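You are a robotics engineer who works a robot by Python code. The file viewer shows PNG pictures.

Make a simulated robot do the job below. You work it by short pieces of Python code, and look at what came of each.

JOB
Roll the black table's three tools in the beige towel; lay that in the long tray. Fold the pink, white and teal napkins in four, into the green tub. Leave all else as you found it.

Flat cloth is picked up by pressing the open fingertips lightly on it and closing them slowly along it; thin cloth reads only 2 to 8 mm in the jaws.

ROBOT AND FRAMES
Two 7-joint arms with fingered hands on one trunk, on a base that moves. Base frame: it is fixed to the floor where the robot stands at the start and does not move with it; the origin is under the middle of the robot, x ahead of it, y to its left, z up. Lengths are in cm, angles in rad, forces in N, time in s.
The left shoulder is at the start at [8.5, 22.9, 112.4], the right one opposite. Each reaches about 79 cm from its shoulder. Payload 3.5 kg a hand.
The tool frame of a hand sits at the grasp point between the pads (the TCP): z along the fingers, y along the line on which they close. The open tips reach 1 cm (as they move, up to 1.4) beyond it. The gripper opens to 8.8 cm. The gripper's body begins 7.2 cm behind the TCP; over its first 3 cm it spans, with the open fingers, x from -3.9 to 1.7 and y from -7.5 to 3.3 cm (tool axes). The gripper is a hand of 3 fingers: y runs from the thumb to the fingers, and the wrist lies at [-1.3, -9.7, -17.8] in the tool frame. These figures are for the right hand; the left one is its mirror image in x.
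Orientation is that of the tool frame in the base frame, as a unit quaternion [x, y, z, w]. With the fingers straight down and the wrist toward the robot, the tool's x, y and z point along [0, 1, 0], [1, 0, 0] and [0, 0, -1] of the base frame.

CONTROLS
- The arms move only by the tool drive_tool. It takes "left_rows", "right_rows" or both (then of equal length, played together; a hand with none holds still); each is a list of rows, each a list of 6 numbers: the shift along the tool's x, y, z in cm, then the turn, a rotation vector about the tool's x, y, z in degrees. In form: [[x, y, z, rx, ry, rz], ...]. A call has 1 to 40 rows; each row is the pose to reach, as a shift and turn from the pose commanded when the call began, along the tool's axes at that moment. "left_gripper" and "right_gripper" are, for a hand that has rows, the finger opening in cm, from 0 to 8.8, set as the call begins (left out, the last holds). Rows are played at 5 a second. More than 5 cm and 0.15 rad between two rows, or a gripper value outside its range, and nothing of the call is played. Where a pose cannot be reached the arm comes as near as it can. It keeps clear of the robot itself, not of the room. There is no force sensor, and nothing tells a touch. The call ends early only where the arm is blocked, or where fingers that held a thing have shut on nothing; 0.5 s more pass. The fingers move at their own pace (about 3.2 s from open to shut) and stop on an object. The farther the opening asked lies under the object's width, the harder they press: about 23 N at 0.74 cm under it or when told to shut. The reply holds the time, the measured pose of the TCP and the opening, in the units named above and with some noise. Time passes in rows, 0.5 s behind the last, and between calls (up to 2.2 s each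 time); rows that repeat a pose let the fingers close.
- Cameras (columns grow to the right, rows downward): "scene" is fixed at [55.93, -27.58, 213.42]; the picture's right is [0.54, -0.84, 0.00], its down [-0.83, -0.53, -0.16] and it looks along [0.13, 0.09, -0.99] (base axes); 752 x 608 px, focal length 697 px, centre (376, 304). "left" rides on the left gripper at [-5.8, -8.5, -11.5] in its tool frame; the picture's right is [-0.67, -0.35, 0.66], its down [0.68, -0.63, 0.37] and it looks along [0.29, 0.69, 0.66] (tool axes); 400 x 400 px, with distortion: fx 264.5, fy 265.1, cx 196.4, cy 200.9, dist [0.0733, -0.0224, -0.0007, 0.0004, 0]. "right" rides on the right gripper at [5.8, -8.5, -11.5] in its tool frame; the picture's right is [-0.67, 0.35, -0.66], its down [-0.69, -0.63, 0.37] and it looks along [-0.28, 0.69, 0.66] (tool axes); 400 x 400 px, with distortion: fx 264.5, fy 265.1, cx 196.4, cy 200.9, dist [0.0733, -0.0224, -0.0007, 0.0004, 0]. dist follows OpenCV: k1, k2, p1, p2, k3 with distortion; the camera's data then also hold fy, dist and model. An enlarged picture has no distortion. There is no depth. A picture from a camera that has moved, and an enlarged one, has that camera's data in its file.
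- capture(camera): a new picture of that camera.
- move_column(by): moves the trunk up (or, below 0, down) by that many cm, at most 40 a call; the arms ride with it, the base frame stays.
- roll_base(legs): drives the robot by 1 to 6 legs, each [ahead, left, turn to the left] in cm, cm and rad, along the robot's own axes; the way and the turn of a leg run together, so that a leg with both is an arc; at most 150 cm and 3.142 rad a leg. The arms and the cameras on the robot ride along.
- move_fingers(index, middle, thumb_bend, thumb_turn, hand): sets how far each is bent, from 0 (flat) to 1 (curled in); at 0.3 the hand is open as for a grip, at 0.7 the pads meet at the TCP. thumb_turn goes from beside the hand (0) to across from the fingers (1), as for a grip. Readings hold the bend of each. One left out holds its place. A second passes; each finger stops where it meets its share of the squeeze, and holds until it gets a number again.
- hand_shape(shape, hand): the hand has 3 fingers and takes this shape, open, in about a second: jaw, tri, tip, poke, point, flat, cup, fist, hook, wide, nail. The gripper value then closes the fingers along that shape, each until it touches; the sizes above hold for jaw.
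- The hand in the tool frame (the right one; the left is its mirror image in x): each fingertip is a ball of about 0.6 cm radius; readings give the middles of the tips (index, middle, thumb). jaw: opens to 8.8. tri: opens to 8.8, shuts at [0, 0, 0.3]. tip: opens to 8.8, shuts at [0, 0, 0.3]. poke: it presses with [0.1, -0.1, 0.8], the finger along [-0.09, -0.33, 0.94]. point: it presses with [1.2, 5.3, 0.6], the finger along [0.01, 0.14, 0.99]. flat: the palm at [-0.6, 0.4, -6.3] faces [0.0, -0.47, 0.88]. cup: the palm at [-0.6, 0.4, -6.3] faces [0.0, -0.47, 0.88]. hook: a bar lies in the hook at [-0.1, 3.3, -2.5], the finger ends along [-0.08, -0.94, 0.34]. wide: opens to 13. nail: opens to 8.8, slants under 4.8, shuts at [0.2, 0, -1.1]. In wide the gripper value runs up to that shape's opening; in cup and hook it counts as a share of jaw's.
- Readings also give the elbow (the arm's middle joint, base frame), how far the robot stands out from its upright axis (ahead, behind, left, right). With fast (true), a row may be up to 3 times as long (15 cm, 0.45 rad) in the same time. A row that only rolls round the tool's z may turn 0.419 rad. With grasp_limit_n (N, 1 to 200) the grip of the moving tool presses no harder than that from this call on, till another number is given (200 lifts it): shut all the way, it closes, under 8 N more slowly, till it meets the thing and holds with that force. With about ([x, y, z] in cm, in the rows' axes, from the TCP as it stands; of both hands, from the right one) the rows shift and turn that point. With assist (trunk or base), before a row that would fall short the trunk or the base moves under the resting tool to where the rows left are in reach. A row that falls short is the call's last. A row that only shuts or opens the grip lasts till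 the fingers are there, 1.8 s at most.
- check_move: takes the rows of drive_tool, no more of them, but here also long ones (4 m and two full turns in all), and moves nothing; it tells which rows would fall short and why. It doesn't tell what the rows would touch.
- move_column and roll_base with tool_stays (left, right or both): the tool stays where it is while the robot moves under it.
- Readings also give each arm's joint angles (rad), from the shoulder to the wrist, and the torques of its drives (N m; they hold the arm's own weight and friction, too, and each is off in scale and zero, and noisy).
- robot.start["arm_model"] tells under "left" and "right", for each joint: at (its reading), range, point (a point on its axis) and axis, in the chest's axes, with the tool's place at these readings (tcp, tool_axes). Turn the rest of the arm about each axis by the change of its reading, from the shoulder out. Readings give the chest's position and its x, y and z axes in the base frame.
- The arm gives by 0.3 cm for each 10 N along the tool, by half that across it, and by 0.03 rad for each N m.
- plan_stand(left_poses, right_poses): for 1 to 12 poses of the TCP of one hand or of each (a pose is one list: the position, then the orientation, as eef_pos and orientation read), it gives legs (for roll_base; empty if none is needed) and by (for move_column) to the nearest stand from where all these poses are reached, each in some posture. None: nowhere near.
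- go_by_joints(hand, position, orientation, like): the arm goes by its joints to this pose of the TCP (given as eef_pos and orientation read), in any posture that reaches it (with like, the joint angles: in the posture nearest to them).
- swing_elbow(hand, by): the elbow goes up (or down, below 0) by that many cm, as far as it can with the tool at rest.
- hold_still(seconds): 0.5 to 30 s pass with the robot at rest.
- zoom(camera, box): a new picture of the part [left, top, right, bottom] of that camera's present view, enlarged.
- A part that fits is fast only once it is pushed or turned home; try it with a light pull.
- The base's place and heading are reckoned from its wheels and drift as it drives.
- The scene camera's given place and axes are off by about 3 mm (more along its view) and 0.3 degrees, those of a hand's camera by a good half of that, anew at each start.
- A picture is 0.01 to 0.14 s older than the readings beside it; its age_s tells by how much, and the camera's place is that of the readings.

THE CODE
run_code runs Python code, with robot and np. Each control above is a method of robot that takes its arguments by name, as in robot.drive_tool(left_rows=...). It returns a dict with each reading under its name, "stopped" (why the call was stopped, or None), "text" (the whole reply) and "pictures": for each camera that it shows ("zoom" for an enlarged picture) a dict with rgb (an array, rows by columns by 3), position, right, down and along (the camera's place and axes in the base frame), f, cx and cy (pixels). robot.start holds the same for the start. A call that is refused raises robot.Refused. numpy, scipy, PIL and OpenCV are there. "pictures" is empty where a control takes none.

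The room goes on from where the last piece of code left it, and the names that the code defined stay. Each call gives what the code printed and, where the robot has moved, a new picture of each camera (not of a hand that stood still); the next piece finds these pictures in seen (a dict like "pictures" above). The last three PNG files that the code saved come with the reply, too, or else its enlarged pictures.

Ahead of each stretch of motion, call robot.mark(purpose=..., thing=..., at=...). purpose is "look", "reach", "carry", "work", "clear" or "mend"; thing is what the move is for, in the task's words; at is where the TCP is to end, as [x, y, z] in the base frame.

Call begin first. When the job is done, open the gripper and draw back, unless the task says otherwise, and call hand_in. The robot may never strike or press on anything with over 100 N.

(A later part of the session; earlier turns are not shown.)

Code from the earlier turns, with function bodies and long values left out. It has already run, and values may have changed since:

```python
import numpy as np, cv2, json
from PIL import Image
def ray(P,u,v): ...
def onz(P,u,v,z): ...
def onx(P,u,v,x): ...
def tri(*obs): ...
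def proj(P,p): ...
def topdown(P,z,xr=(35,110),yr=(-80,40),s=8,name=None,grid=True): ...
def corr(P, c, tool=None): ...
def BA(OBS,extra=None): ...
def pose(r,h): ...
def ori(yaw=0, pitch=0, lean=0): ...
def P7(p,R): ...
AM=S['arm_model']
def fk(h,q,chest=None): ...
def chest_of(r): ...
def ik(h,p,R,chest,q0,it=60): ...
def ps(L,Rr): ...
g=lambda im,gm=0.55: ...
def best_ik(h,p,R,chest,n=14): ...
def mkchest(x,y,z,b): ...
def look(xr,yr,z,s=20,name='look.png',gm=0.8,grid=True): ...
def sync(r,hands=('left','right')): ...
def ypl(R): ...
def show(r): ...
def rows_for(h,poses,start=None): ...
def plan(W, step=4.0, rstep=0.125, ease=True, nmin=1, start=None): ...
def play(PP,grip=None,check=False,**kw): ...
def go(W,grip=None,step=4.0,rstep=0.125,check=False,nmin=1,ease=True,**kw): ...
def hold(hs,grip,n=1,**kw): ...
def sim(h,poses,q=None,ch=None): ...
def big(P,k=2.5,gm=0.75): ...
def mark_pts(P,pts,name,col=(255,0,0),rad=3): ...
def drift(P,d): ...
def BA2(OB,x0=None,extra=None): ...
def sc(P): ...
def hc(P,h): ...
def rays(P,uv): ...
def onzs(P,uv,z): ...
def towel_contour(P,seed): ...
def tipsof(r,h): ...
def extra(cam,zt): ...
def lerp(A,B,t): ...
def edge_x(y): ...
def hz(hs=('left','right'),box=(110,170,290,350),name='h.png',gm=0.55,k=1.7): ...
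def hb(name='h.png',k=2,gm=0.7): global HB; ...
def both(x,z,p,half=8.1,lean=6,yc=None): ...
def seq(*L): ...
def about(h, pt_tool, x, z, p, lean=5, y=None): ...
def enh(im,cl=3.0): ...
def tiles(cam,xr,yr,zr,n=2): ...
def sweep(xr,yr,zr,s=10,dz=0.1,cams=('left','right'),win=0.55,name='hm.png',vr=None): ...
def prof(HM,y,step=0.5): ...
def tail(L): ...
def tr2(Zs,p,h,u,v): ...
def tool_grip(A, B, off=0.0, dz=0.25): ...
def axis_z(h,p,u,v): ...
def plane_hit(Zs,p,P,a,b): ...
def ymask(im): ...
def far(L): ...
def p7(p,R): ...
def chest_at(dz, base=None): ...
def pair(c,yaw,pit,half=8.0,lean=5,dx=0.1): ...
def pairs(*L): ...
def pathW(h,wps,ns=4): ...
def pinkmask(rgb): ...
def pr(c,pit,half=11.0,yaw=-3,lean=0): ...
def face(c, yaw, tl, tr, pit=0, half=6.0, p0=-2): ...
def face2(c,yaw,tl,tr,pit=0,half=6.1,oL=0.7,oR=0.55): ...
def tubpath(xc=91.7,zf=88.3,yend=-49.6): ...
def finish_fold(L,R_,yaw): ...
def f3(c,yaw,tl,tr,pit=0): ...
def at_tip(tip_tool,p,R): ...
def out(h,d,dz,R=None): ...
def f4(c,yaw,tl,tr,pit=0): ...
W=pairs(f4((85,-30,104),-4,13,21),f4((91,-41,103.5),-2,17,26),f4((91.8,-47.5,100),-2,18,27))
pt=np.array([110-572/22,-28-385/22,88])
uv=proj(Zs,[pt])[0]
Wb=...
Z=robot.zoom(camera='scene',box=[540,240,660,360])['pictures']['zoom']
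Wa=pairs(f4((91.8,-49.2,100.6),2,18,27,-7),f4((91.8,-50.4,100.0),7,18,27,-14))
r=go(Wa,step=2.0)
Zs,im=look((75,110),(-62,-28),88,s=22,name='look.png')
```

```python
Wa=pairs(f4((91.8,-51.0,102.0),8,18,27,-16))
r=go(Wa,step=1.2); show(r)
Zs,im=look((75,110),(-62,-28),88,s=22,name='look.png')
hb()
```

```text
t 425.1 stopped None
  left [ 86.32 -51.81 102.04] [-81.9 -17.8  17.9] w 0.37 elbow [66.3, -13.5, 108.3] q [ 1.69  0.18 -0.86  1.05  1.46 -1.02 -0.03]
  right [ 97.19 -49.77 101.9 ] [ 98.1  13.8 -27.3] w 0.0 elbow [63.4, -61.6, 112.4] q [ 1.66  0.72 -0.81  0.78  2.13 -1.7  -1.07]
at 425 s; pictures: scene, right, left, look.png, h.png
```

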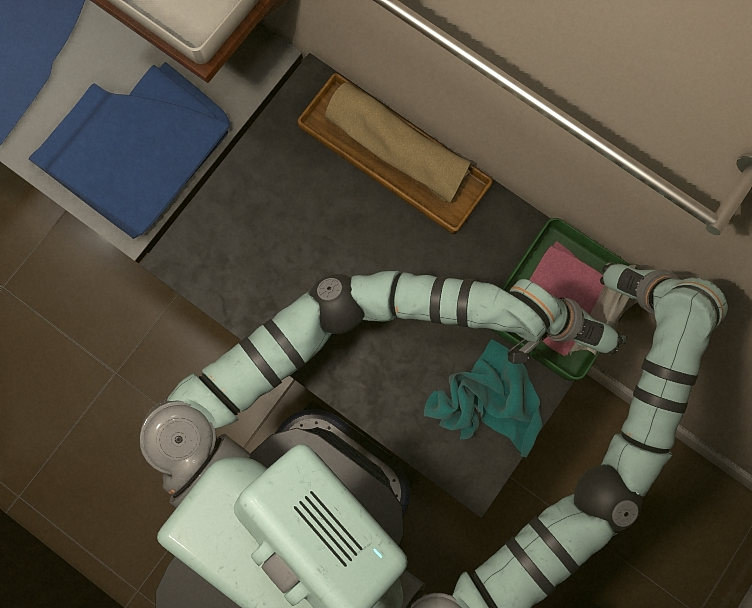

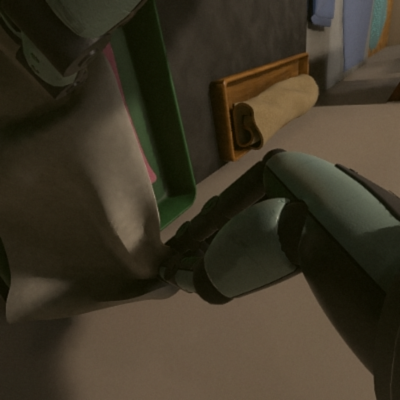

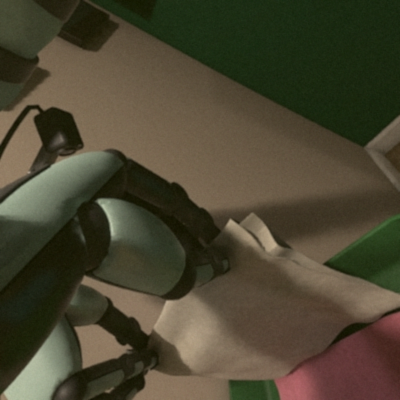

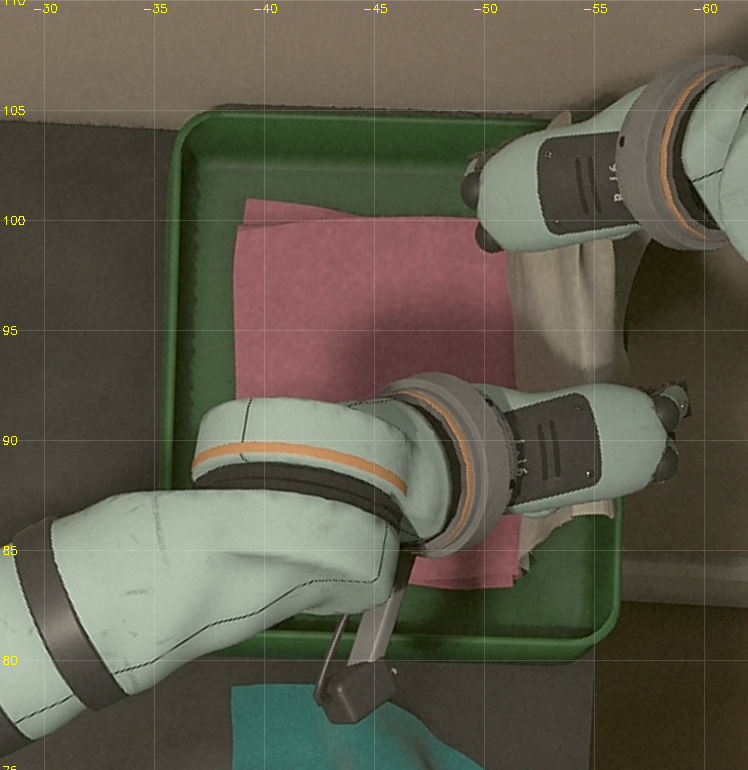

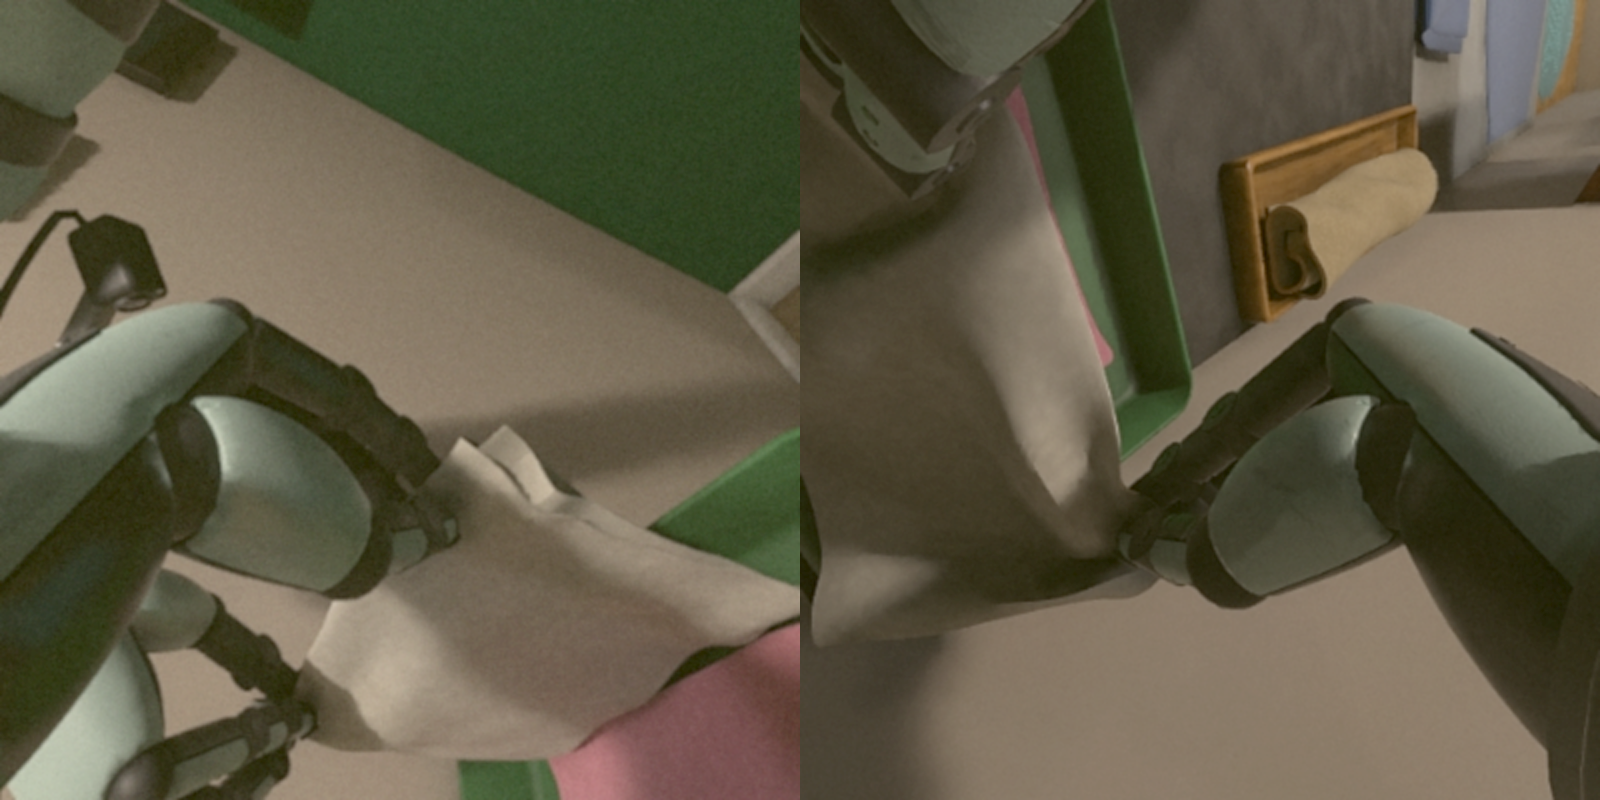

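```python
Wb=pairs(f4((91.9,-50.4,99.8),7,18,27,-17),f4((92.0,-48.4,97.0),5,18,27,-18),f4((92.0,-45.2,94),2,18,27,-16),f4((92.0,-42.0,91.3),-1,18,27,-8))
r=go(Wb,step=2.0); show(r)
Zs,im=look((75,110),(-62,-28),88,s=22,name='look.png')
hb()
```

```text
t 428.1 stopped None
  left [ 86.42 -41.87  91.34] [-91.   -9.8  17.8] w 0.37 elbow [66.4, -5.5, 102.1] q [ 1.43  0.38 -0.88  1.25  1.62 -1.09 -0.32]
  right [ 97.5  -41.51  91.29] [ 89.2   5.8 -27.1] w 0.0 elbow [63.5, -60.3, 105.9] q [ 1.48  0.61 -0.87  0.92  1.91 -1.29 -0.95]
at 428 s; pictures: scene, right, left, look.png, h.png
```

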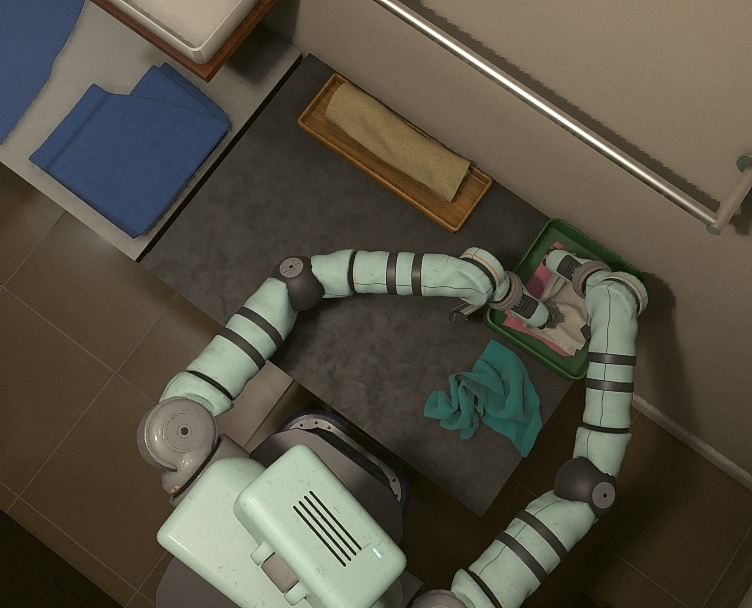

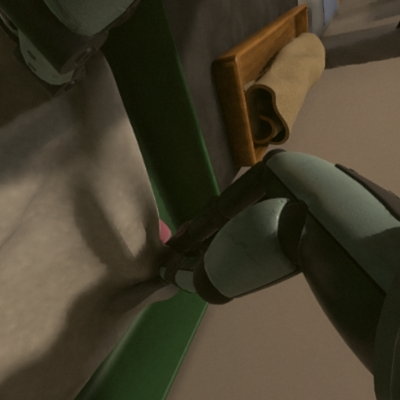

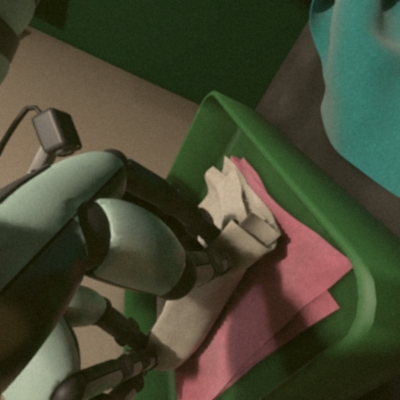

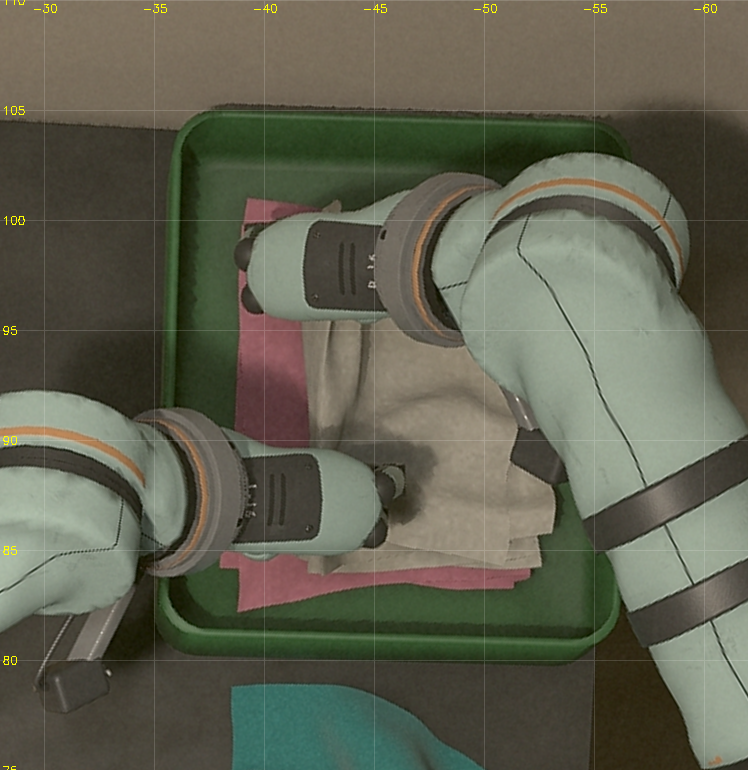

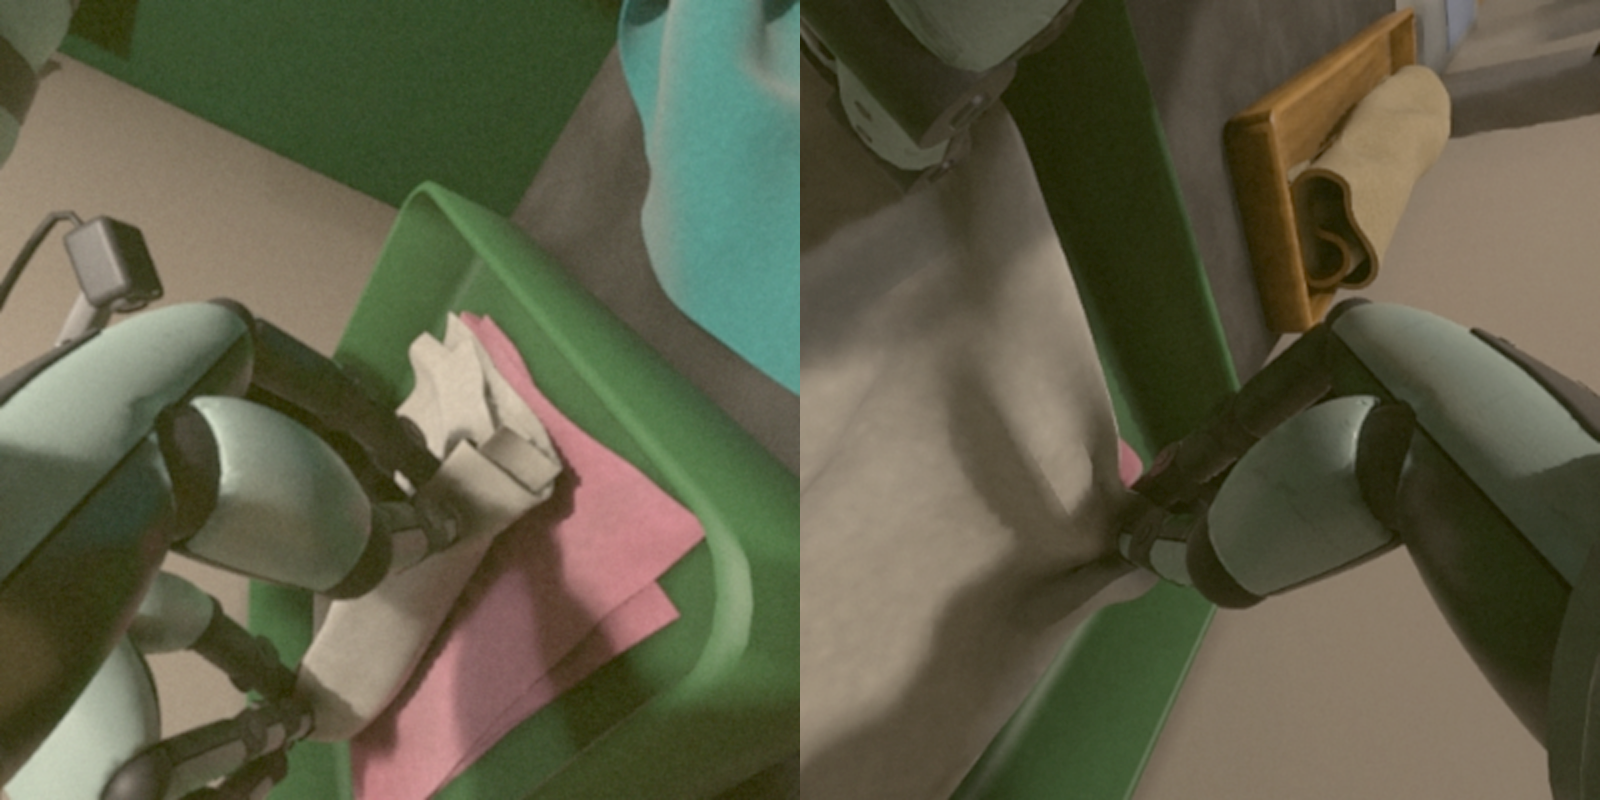

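```python
r=go(pairs(f4((92.0,-40.4,90.0),-2,18,27,-7),f4((92.0,-39.5,88.9),-2,18,27,-6)),step=1.2); show(r)
robot.mark(purpose='clear',thing='white napkin',at=[86.5,-39.3,95])
r=go(pairs(f4((92.0,-39.3,89.5),-2,18,27,-5)),grip={'left':2.4,'right':2.4},nmin=4,ease=False); show(r)
Zs,im=look((75,110),(-62,-28),88,s=22,name='look.png')
hb()
```

```text
t 429.4 stopped None
  left [ 86.46 -39.24  88.89] [-92.2  -8.1  18.2] w 0.37 elbow [66.0, -3.6, 100.8] q [ 1.37  0.42 -0.89  1.3   1.63 -1.1  -0.38]
  right [ 97.5  -39.2   88.87] [ 88.3   4.3 -27. ] w 0.0 elbow [63.6, -59.0, 104.5] q [ 1.46  0.56 -0.88  0.91  1.86 -1.21 -0.95]
t 430.7 stopped None
  left [ 86.43 -39.12  89.56] [-92.1  -6.9  17.7] w 2.51 elbow [66.2, -3.7, 101.4] q [ 1.4   0.43 -0.89  1.29  1.64 -1.13 -0.36]
  right [ 97.5  -39.06  89.48] [ 88.1   2.9 -27.1] w 2.58 elbow [63.6, -59.2, 104.6] q [ 1.45  0.56 -0.86  0.92  1.87 -1.21 -0.95]
at 431 s; pictures: scene, right, left, look.png, h.png
```

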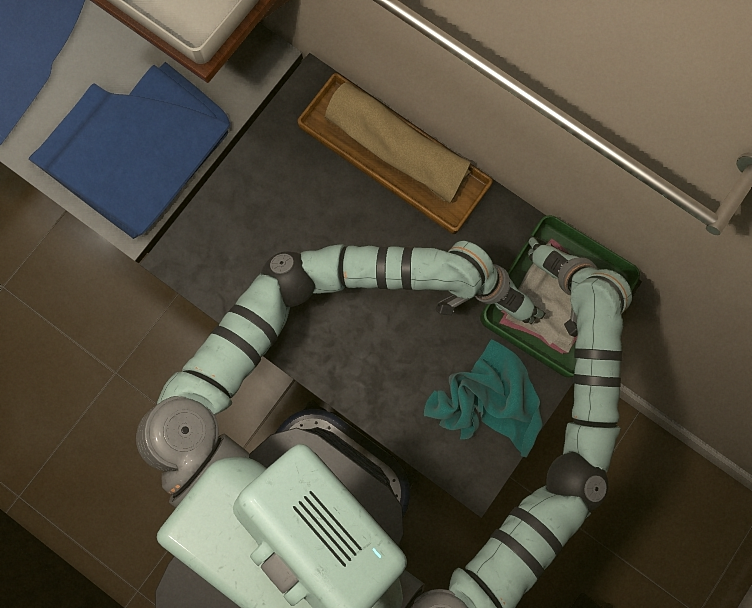

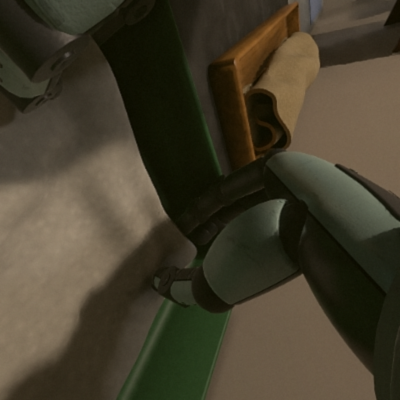

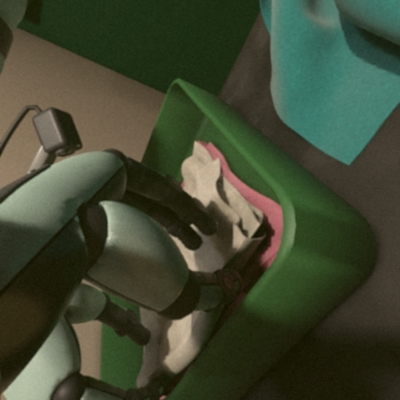

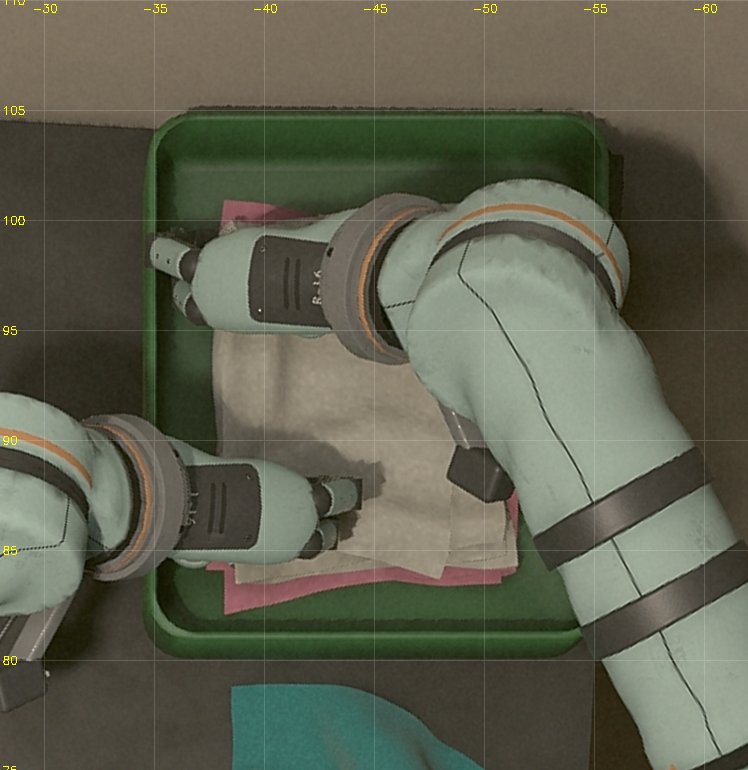

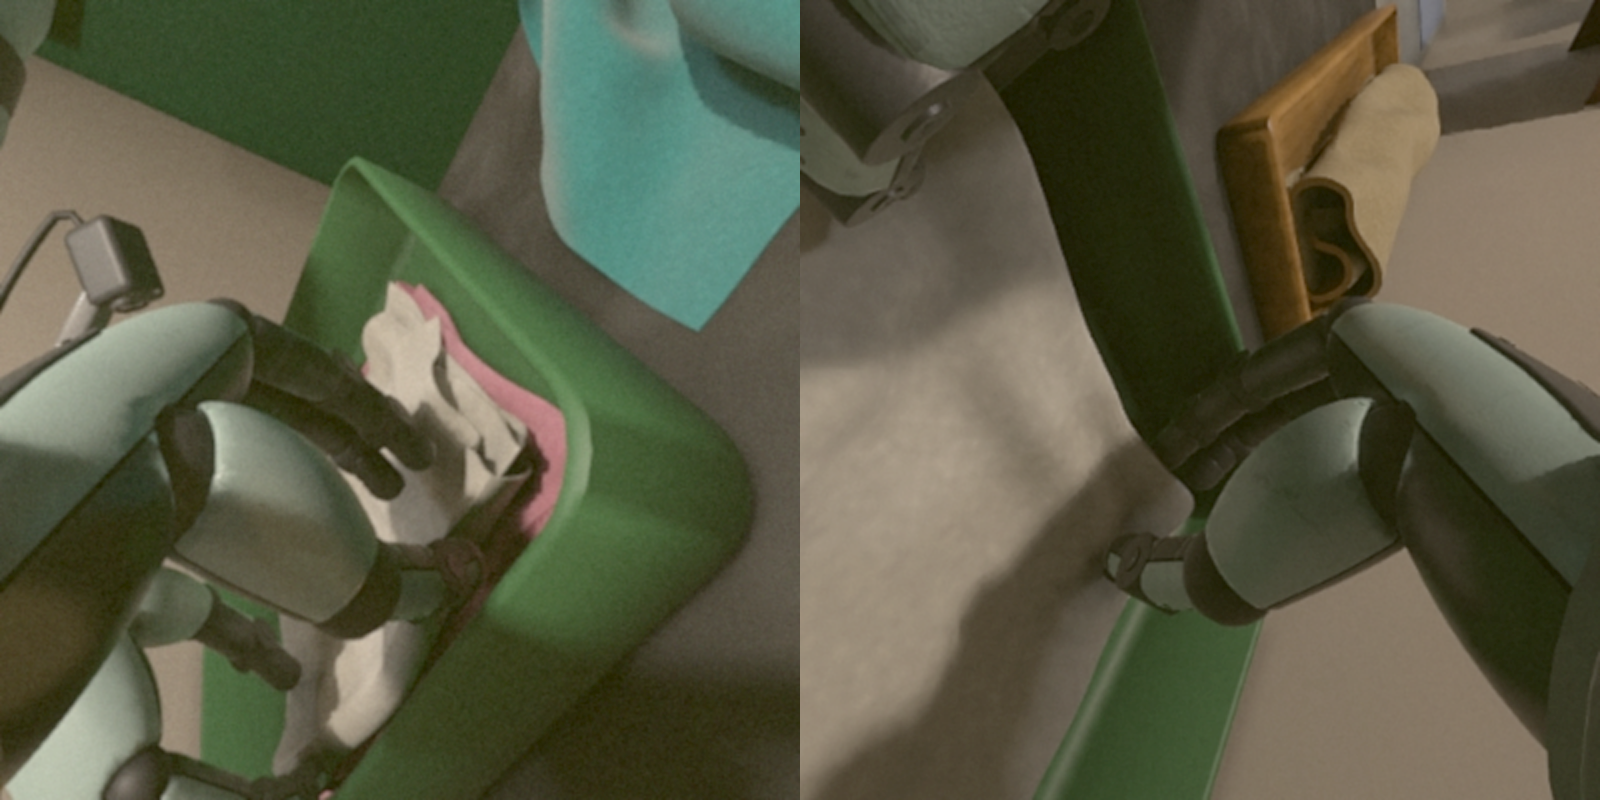

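```python
robot.mark(purpose='clear',thing='white napkin',at=[82,-36,98])
r=go(pairs(f4((92.0,-39.3,91.2),-2,18,27,-4),f4((91.5,-38.8,94.0),-2,17,26,-2),f4((87.5,-36,98.0),-2,13,22,0)),step=2.2); show(r)
Zs,im=look((55,110),(-62,-24),87,s=19,name='look.png')
hb()
```

```text
t 433.4 stopped None
  left [ 81.98 -35.81  97.96] [-91.8  -2.   13. ] w 2.51 elbow [67.1, -0.5, 107.3] q [ 1.54  0.59 -0.89  1.51  1.86 -1.38 -0.06]
  right [ 93.   -35.66  98.04] [ 87.9  -1.9 -22.3] w 2.39 elbow [63.4, -61.2, 107.9] q [ 1.53  0.66 -0.84  1.17  1.97 -1.34 -0.62]
at 433 s; pictures: scene, right, left, look.png, h.png
```

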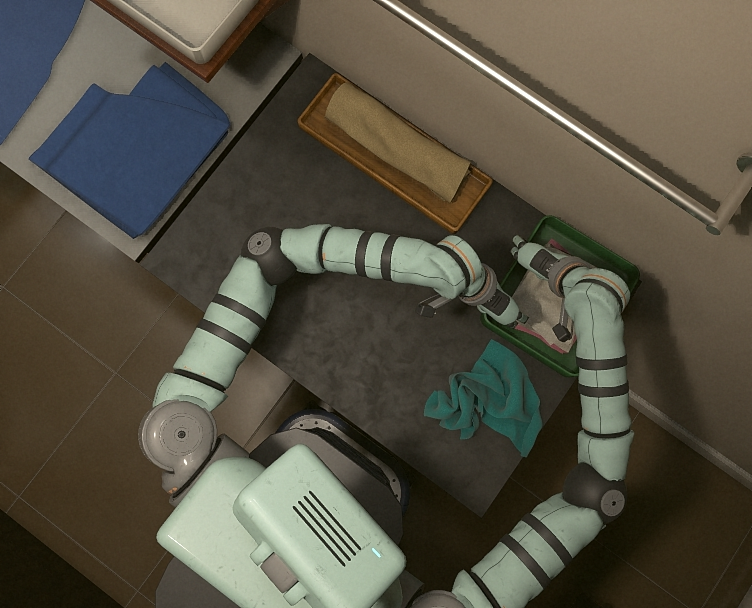

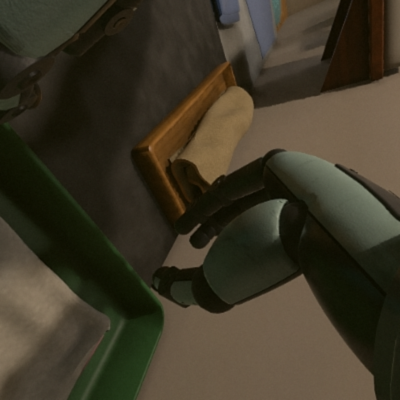

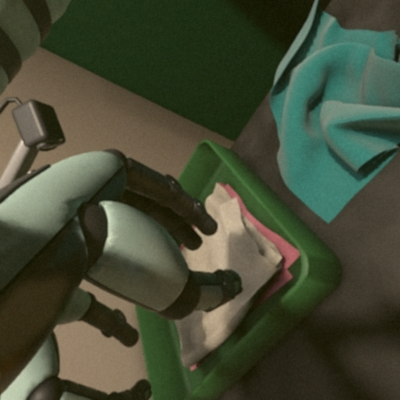

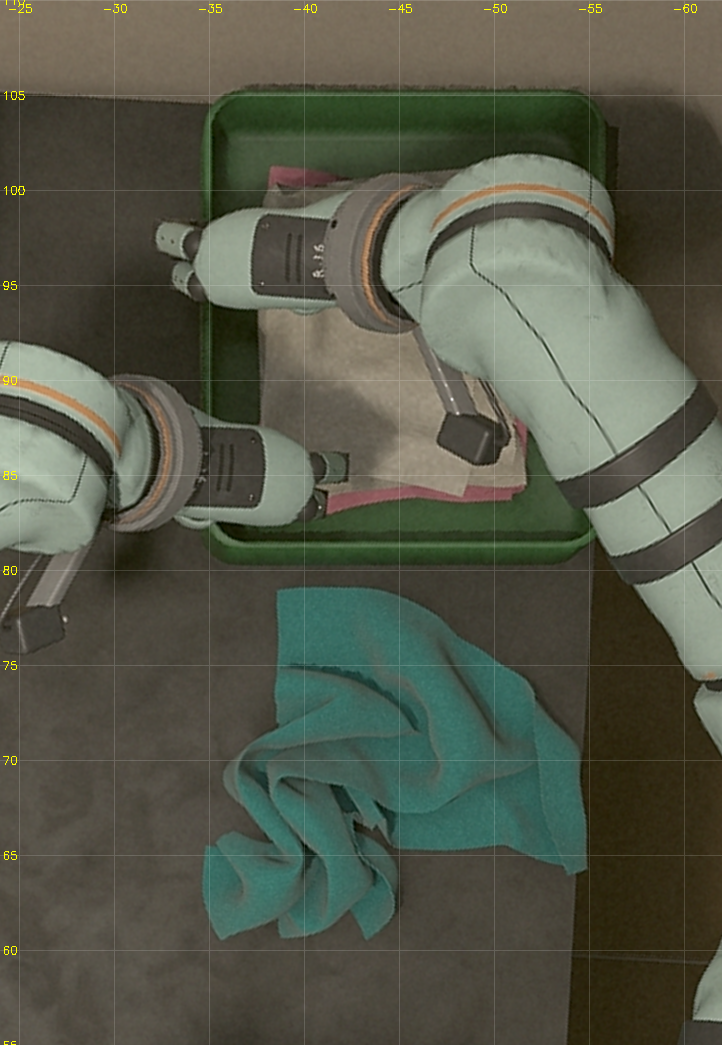

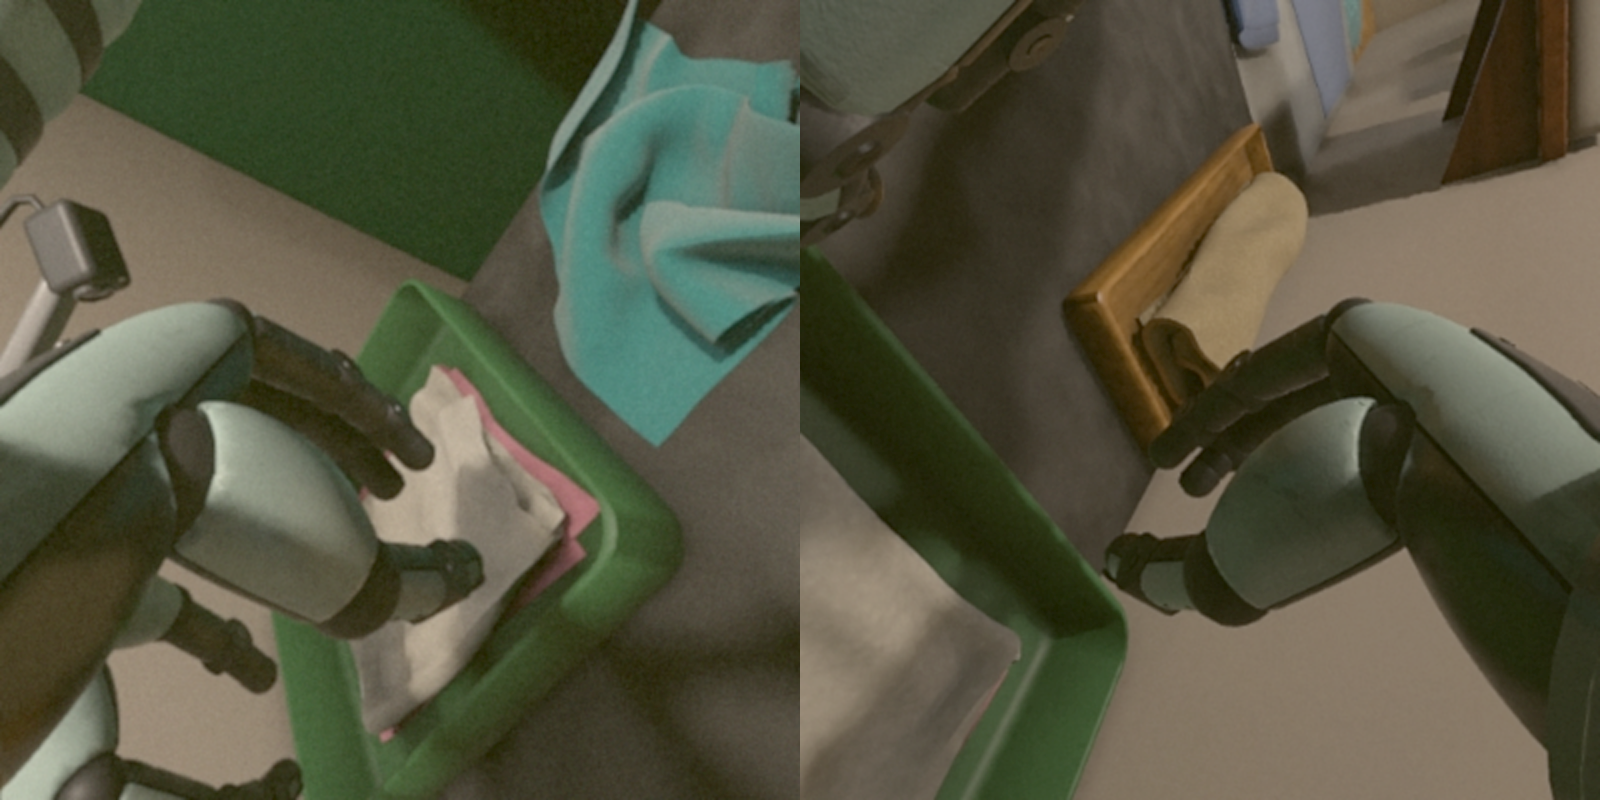

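```python
Z=robot.zoom(camera='left',box=[165,170,315,380])['pictures']['zoom']; Image.fromarray(cv2.resize(g(Z['rgb'],0.8),None,fx=2.2,fy=2.2,interpolation=cv2.INTER_CUBIC)).save('z1.png')
Zs,im=look((80,104),(-56,-34),87.5,s=40,name='look.png')
Zt,imt=look((58,82),(-57,-32),86.5,s=44,name='teal.png',gm=0.6)
```

```text
at 433 s; pictures: z1.png, look.png, teal.png
```

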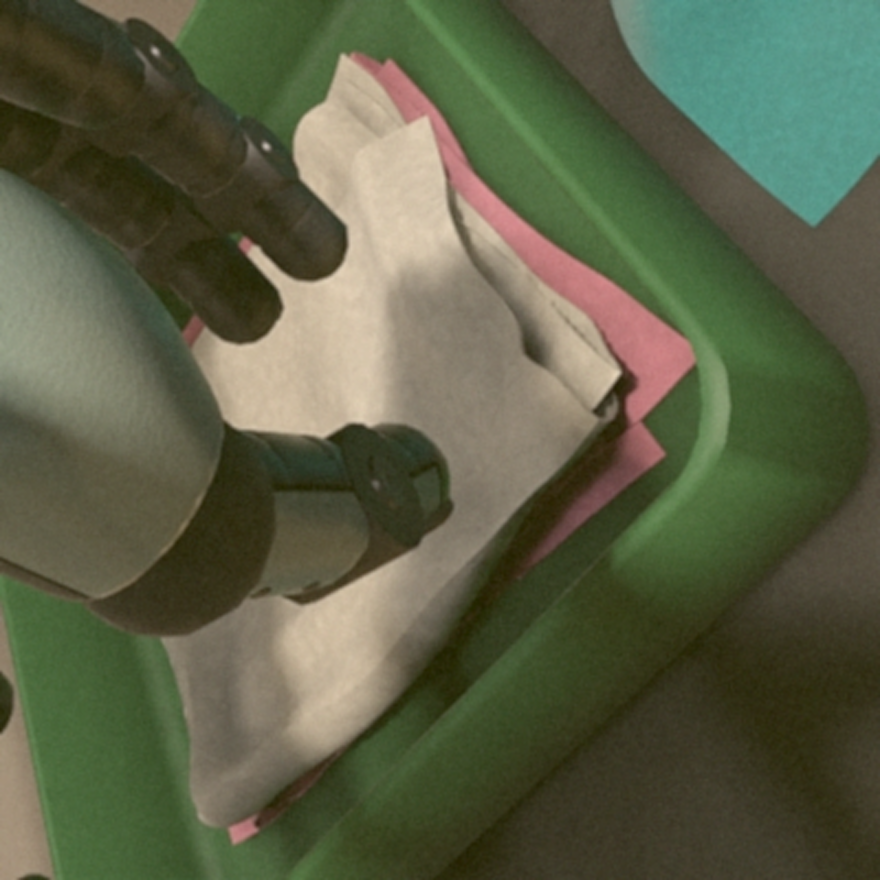

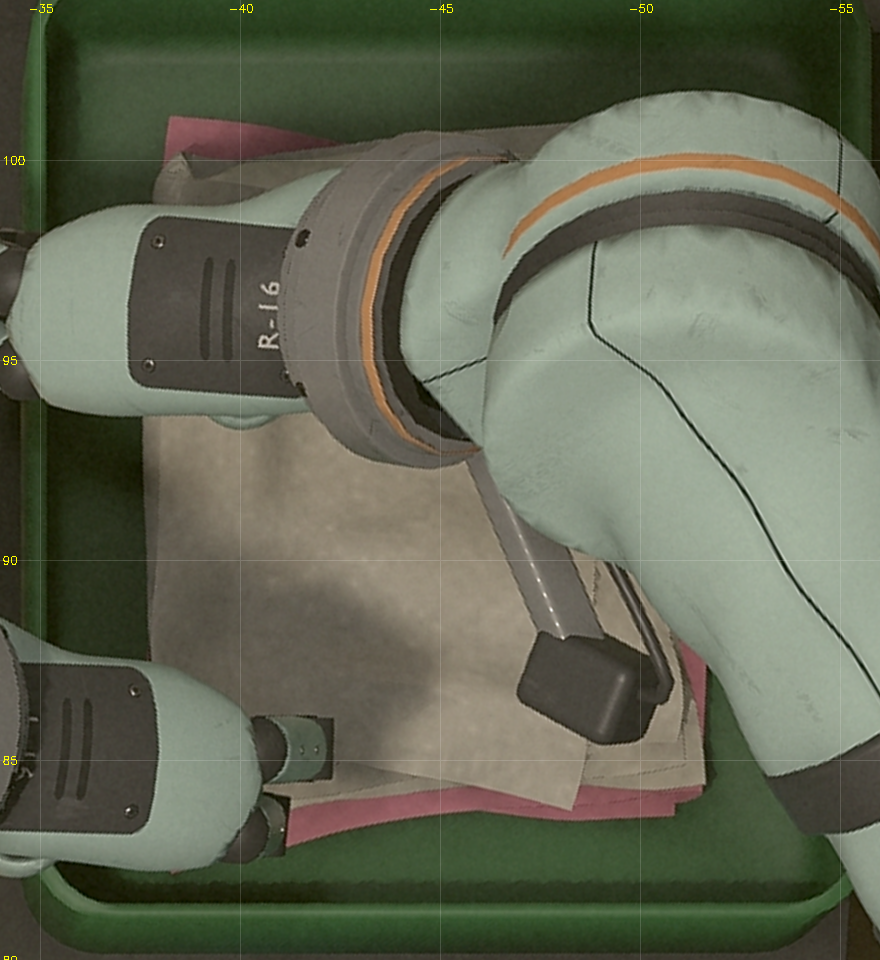

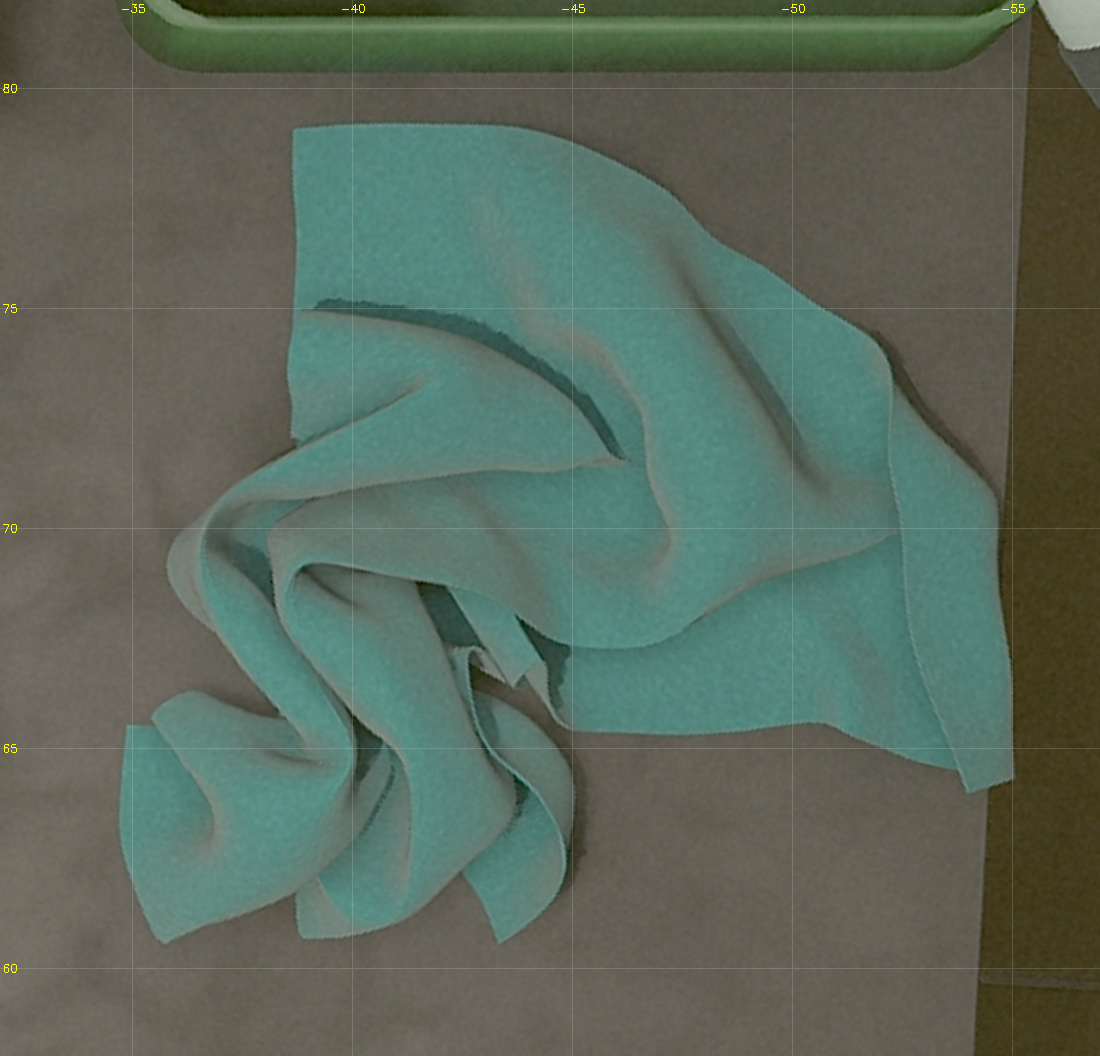

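```python
HM=sweep((58,81),(-57,-33),(85.4,91.5),s=14,dz=0.1,cams=('left',),name='hm.png')
for y in (-40,-42,-50,-52,-53,-54): prof(HM,y,1.0)
Z=robot.zoom(camera='left',box=[260,0,400,140])['pictures']['zoom']; Image.fromarray(cv2.resize(g(Z['rgb'],0.8),None,fx=2.2,fy=2.2,interpolation=cv2.INTER_CUBIC)).save('z1.png')
Z=robot.zoom(camera='scene',box=[480,370,570,470])['pictures']['zoom']; Image.fromarray(g(Z['rgb'],0.55)).save('z2.png')
```

```text
y -40 70.1:88.8 71.1:88.7 72.1:89.6 73.1:89.5 74.1:88.4 75.1:87.9 76.1:85.6 77.1:85.5 78.1:85.5 79.1:86.7 80.1:86.4
y -42 71.1:88.2 74.1:86.5 75.1:86.0 76.1:85.6 77.1:85.6 78.1:86.5 79.1:86.5 80.1:86.2
y -50 64.1:87.1 65.1:85.9 66.1:85.9 67.1:88.2 75.1:85.7 76.1:85.7 77.1:85.7 79.1:90.5 80.1:91.0
y -52 65.1:86.5 68.1:86.5 70.1:87.8 71.1:87.9 79.1:86.8 80.1:86.8
y -53 64.1:86.0 65.1:86.0 67.1:87.4 80.1:86.5
y -54 66.1:86.7 67.1:86.7 68.1:86.8 69.1:86.9 70.1:86.9 75.1:85.6 76.1:85.6 77.1:85.6 80.1:85.5
at 433 s; pictures: hm.png, z1.png, z2.png
```

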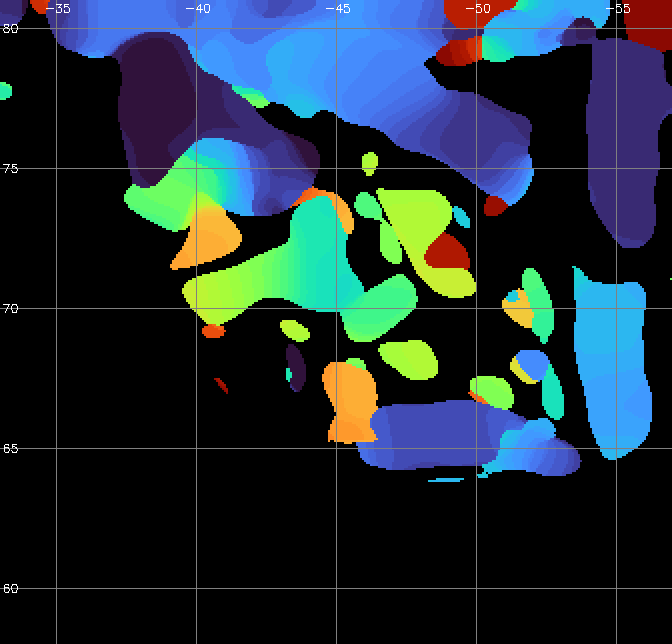

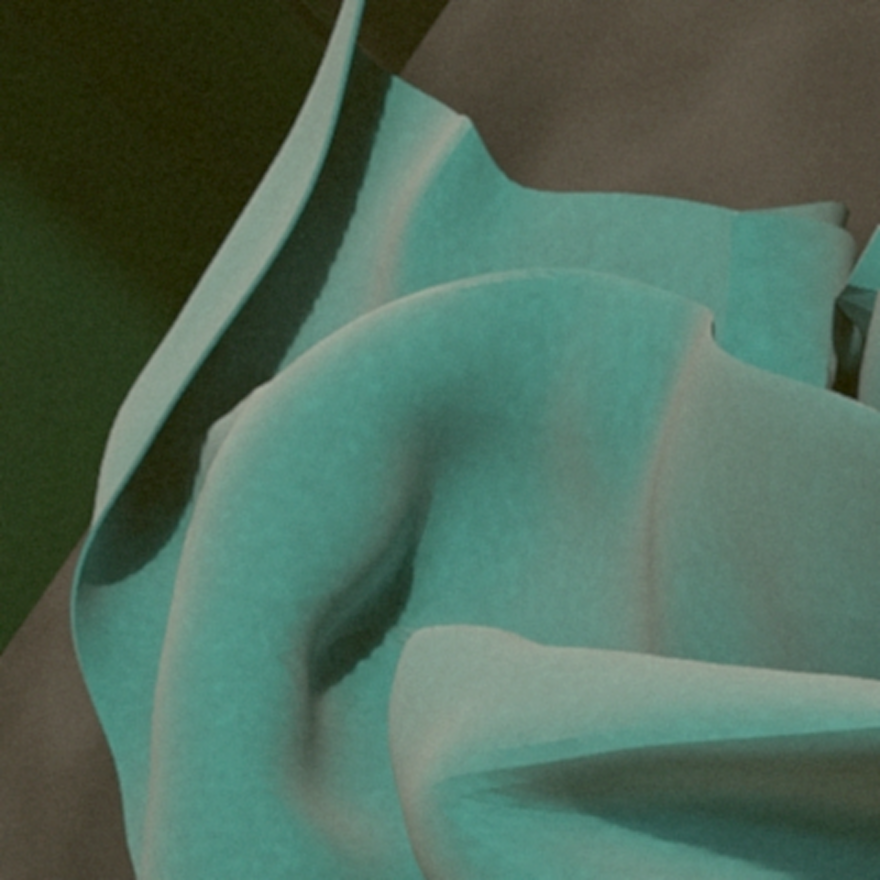

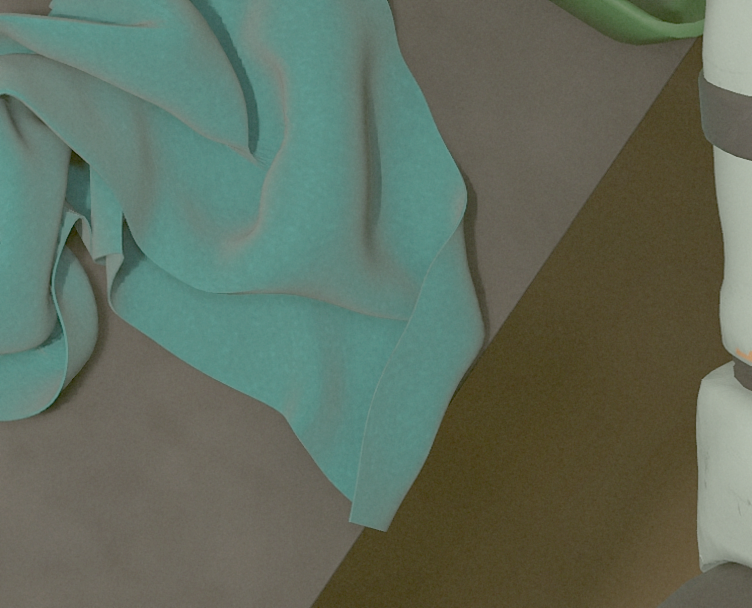

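```python
ZL=robot.zoom(camera='left',box=[260,0,400,140])['pictures']['zoom']; ZL=hc(ZL,'left')
ZS=sc(robot.zoom(camera='scene',box=[480,370,570,470])['pictures']['zoom'])
print(ZL['rgb'].shape)
hemS=np.array([(350,521),(355,480),(362,435),(374,390),(392,350),(410,315),(428,272),(448,245),(463,218),(467,195)])
hs_=np.array([np.interp(np.linspace(0,len(hemS)-1,200),np.arange(len(hemS)),hemS[:,i]) for i in (0,1)]).T
for u,v in [(362,5),(345,95),(315,180),(245,295),(150,440),(90,535)]:
    res=[tri((ZS,a,b),(ZL,u/2.2,v/2.2)) for a,b in hs_]; k=int(np.argmin([sum(x[1]) for x in res])); print((u,v),hs_[k].round(0),res[k])
for z in (88,88.5,89): print(onz(ZS,350,521,z).round(2))
print(np.array(AM['right']['range']).round(2))
```

```text
(400, 400, 3)
(362, 5) [352. 502.] (array([ 64.41, -53.54,  87.81]), [0.0, 0.0])
(345, 95) [357. 464.] (array([ 65.46, -53.18,  87.43]), [0.0, 0.0])
(315, 180) [365. 423.] (array([ 66.61, -52.79,  87.32]), [0.01, 0.01])
(245, 295) [387. 362.] (array([ 68.46, -52.36,  87.59]), [0.01, 0.01])
(150, 440) [423. 285.] (array([ 70.89, -52.04,  87.87]), [0.01, 0.01])
(90, 535) [451. 240.] (array([ 72.48, -52.08,  87.81]), [0.0, 0.0])
[ 63.9  -53.72  88.  ]
[ 63.87 -53.61  88.5 ]
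[ 63.84 -53.51  89.  ]
[[-1.15  2.97]
 [-0.4   2.57]
 [-2.57  2.57]
 [ 0.03  2.51]
 [-2.86  2.86]
 [-2.86  2.86]
 [-3.    3.  ]]
at 433 s; pictures: 788_zoom.png, 789_zoom.png
```

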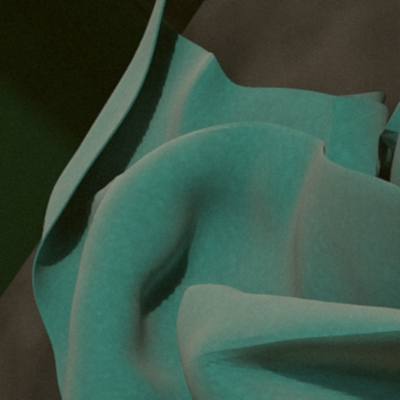

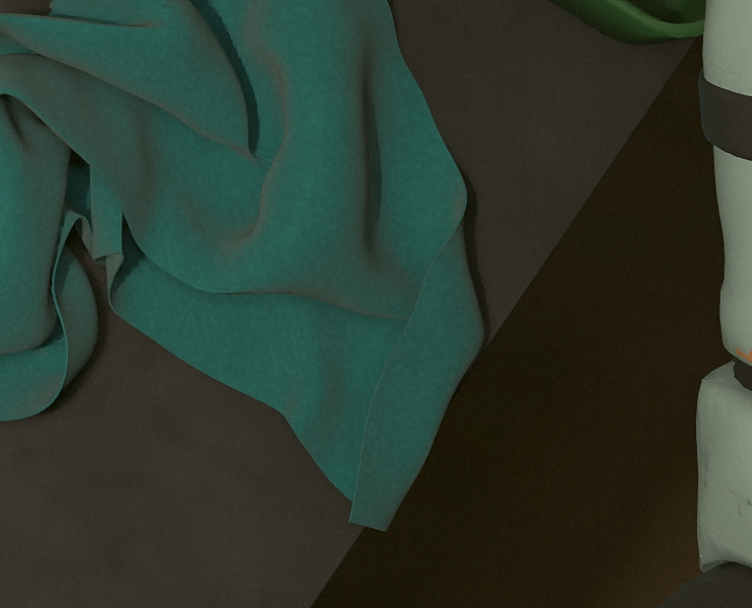

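```python
WL=[((81,-35.5,97.5),ori(-92,-1,11)),((79.5,-36.5,96),ori(-91,0,9)),((77.8,-38.8,93),ori(-90,0.5,7)),((77.1,-39.9,89.3),ori(-90,0.5,6))]
WR=[((89,-44,101),ori(58,-2,-14)),((79,-52.5,100),ori(5,-2,-8)),((69,-54.3,95),ori(-48,-1,-10)),((66.3,-53.6,90.3),ori(-65,-1,-12))]
W={'left':WL,'right':WR}
go(W,check=True)
for h in W: sim(h,pathW(h,W[h],6))
ch=chest_at(0,(13,-27.3,-0.048))
for h in W: sim(h,pathW(h,W[h],6),ch=ch)
```

```text
23 rows; every row is in reach
left fingertips at the last pose, as now bent (base frame): [[76.6, -41.6, 88.9], [78.0, -41.6, 89.1], [77.1, -37.9, 89.1]]
right fingertips at the last pose, as now bent (base frame): [[67.4, -55.0, 89.8], [66.2, -55.6, 90.2], [65.4, -51.8, 90.0]]
left q [ 1.45  0.45 -1.02  1.51  1.73 -1.3   0.07] margin 0.85 err 0.01 elbow [ 67.  -4. 103.] wrist [ 77. -30. 107.] reach 46.8
right q [ 2.48  0.81 -2.43  2.23  2.08 -1.47  2.97] margin 0.03 err 0.05 elbow [ 57. -59. 131.] wrist [ 64. -44. 108.] reach 31.0
left q [ 1.78  0.03 -1.05  0.19  2.23 -1.34 -0.8 ] margin 0.15 err 0.76 elbow [ 51. -18. 109.] wrist [ 76. -30. 107.] reach 59.0
right q [ 1.32 -0.03  2.54  0.06  2.83 -2.83  2.19] margin 0.03 err 105.11 elbow [ 46. -47.  93.] wrist [ 70. -41.  80.] reach 58.9
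at 433 s; pictures: scene
```

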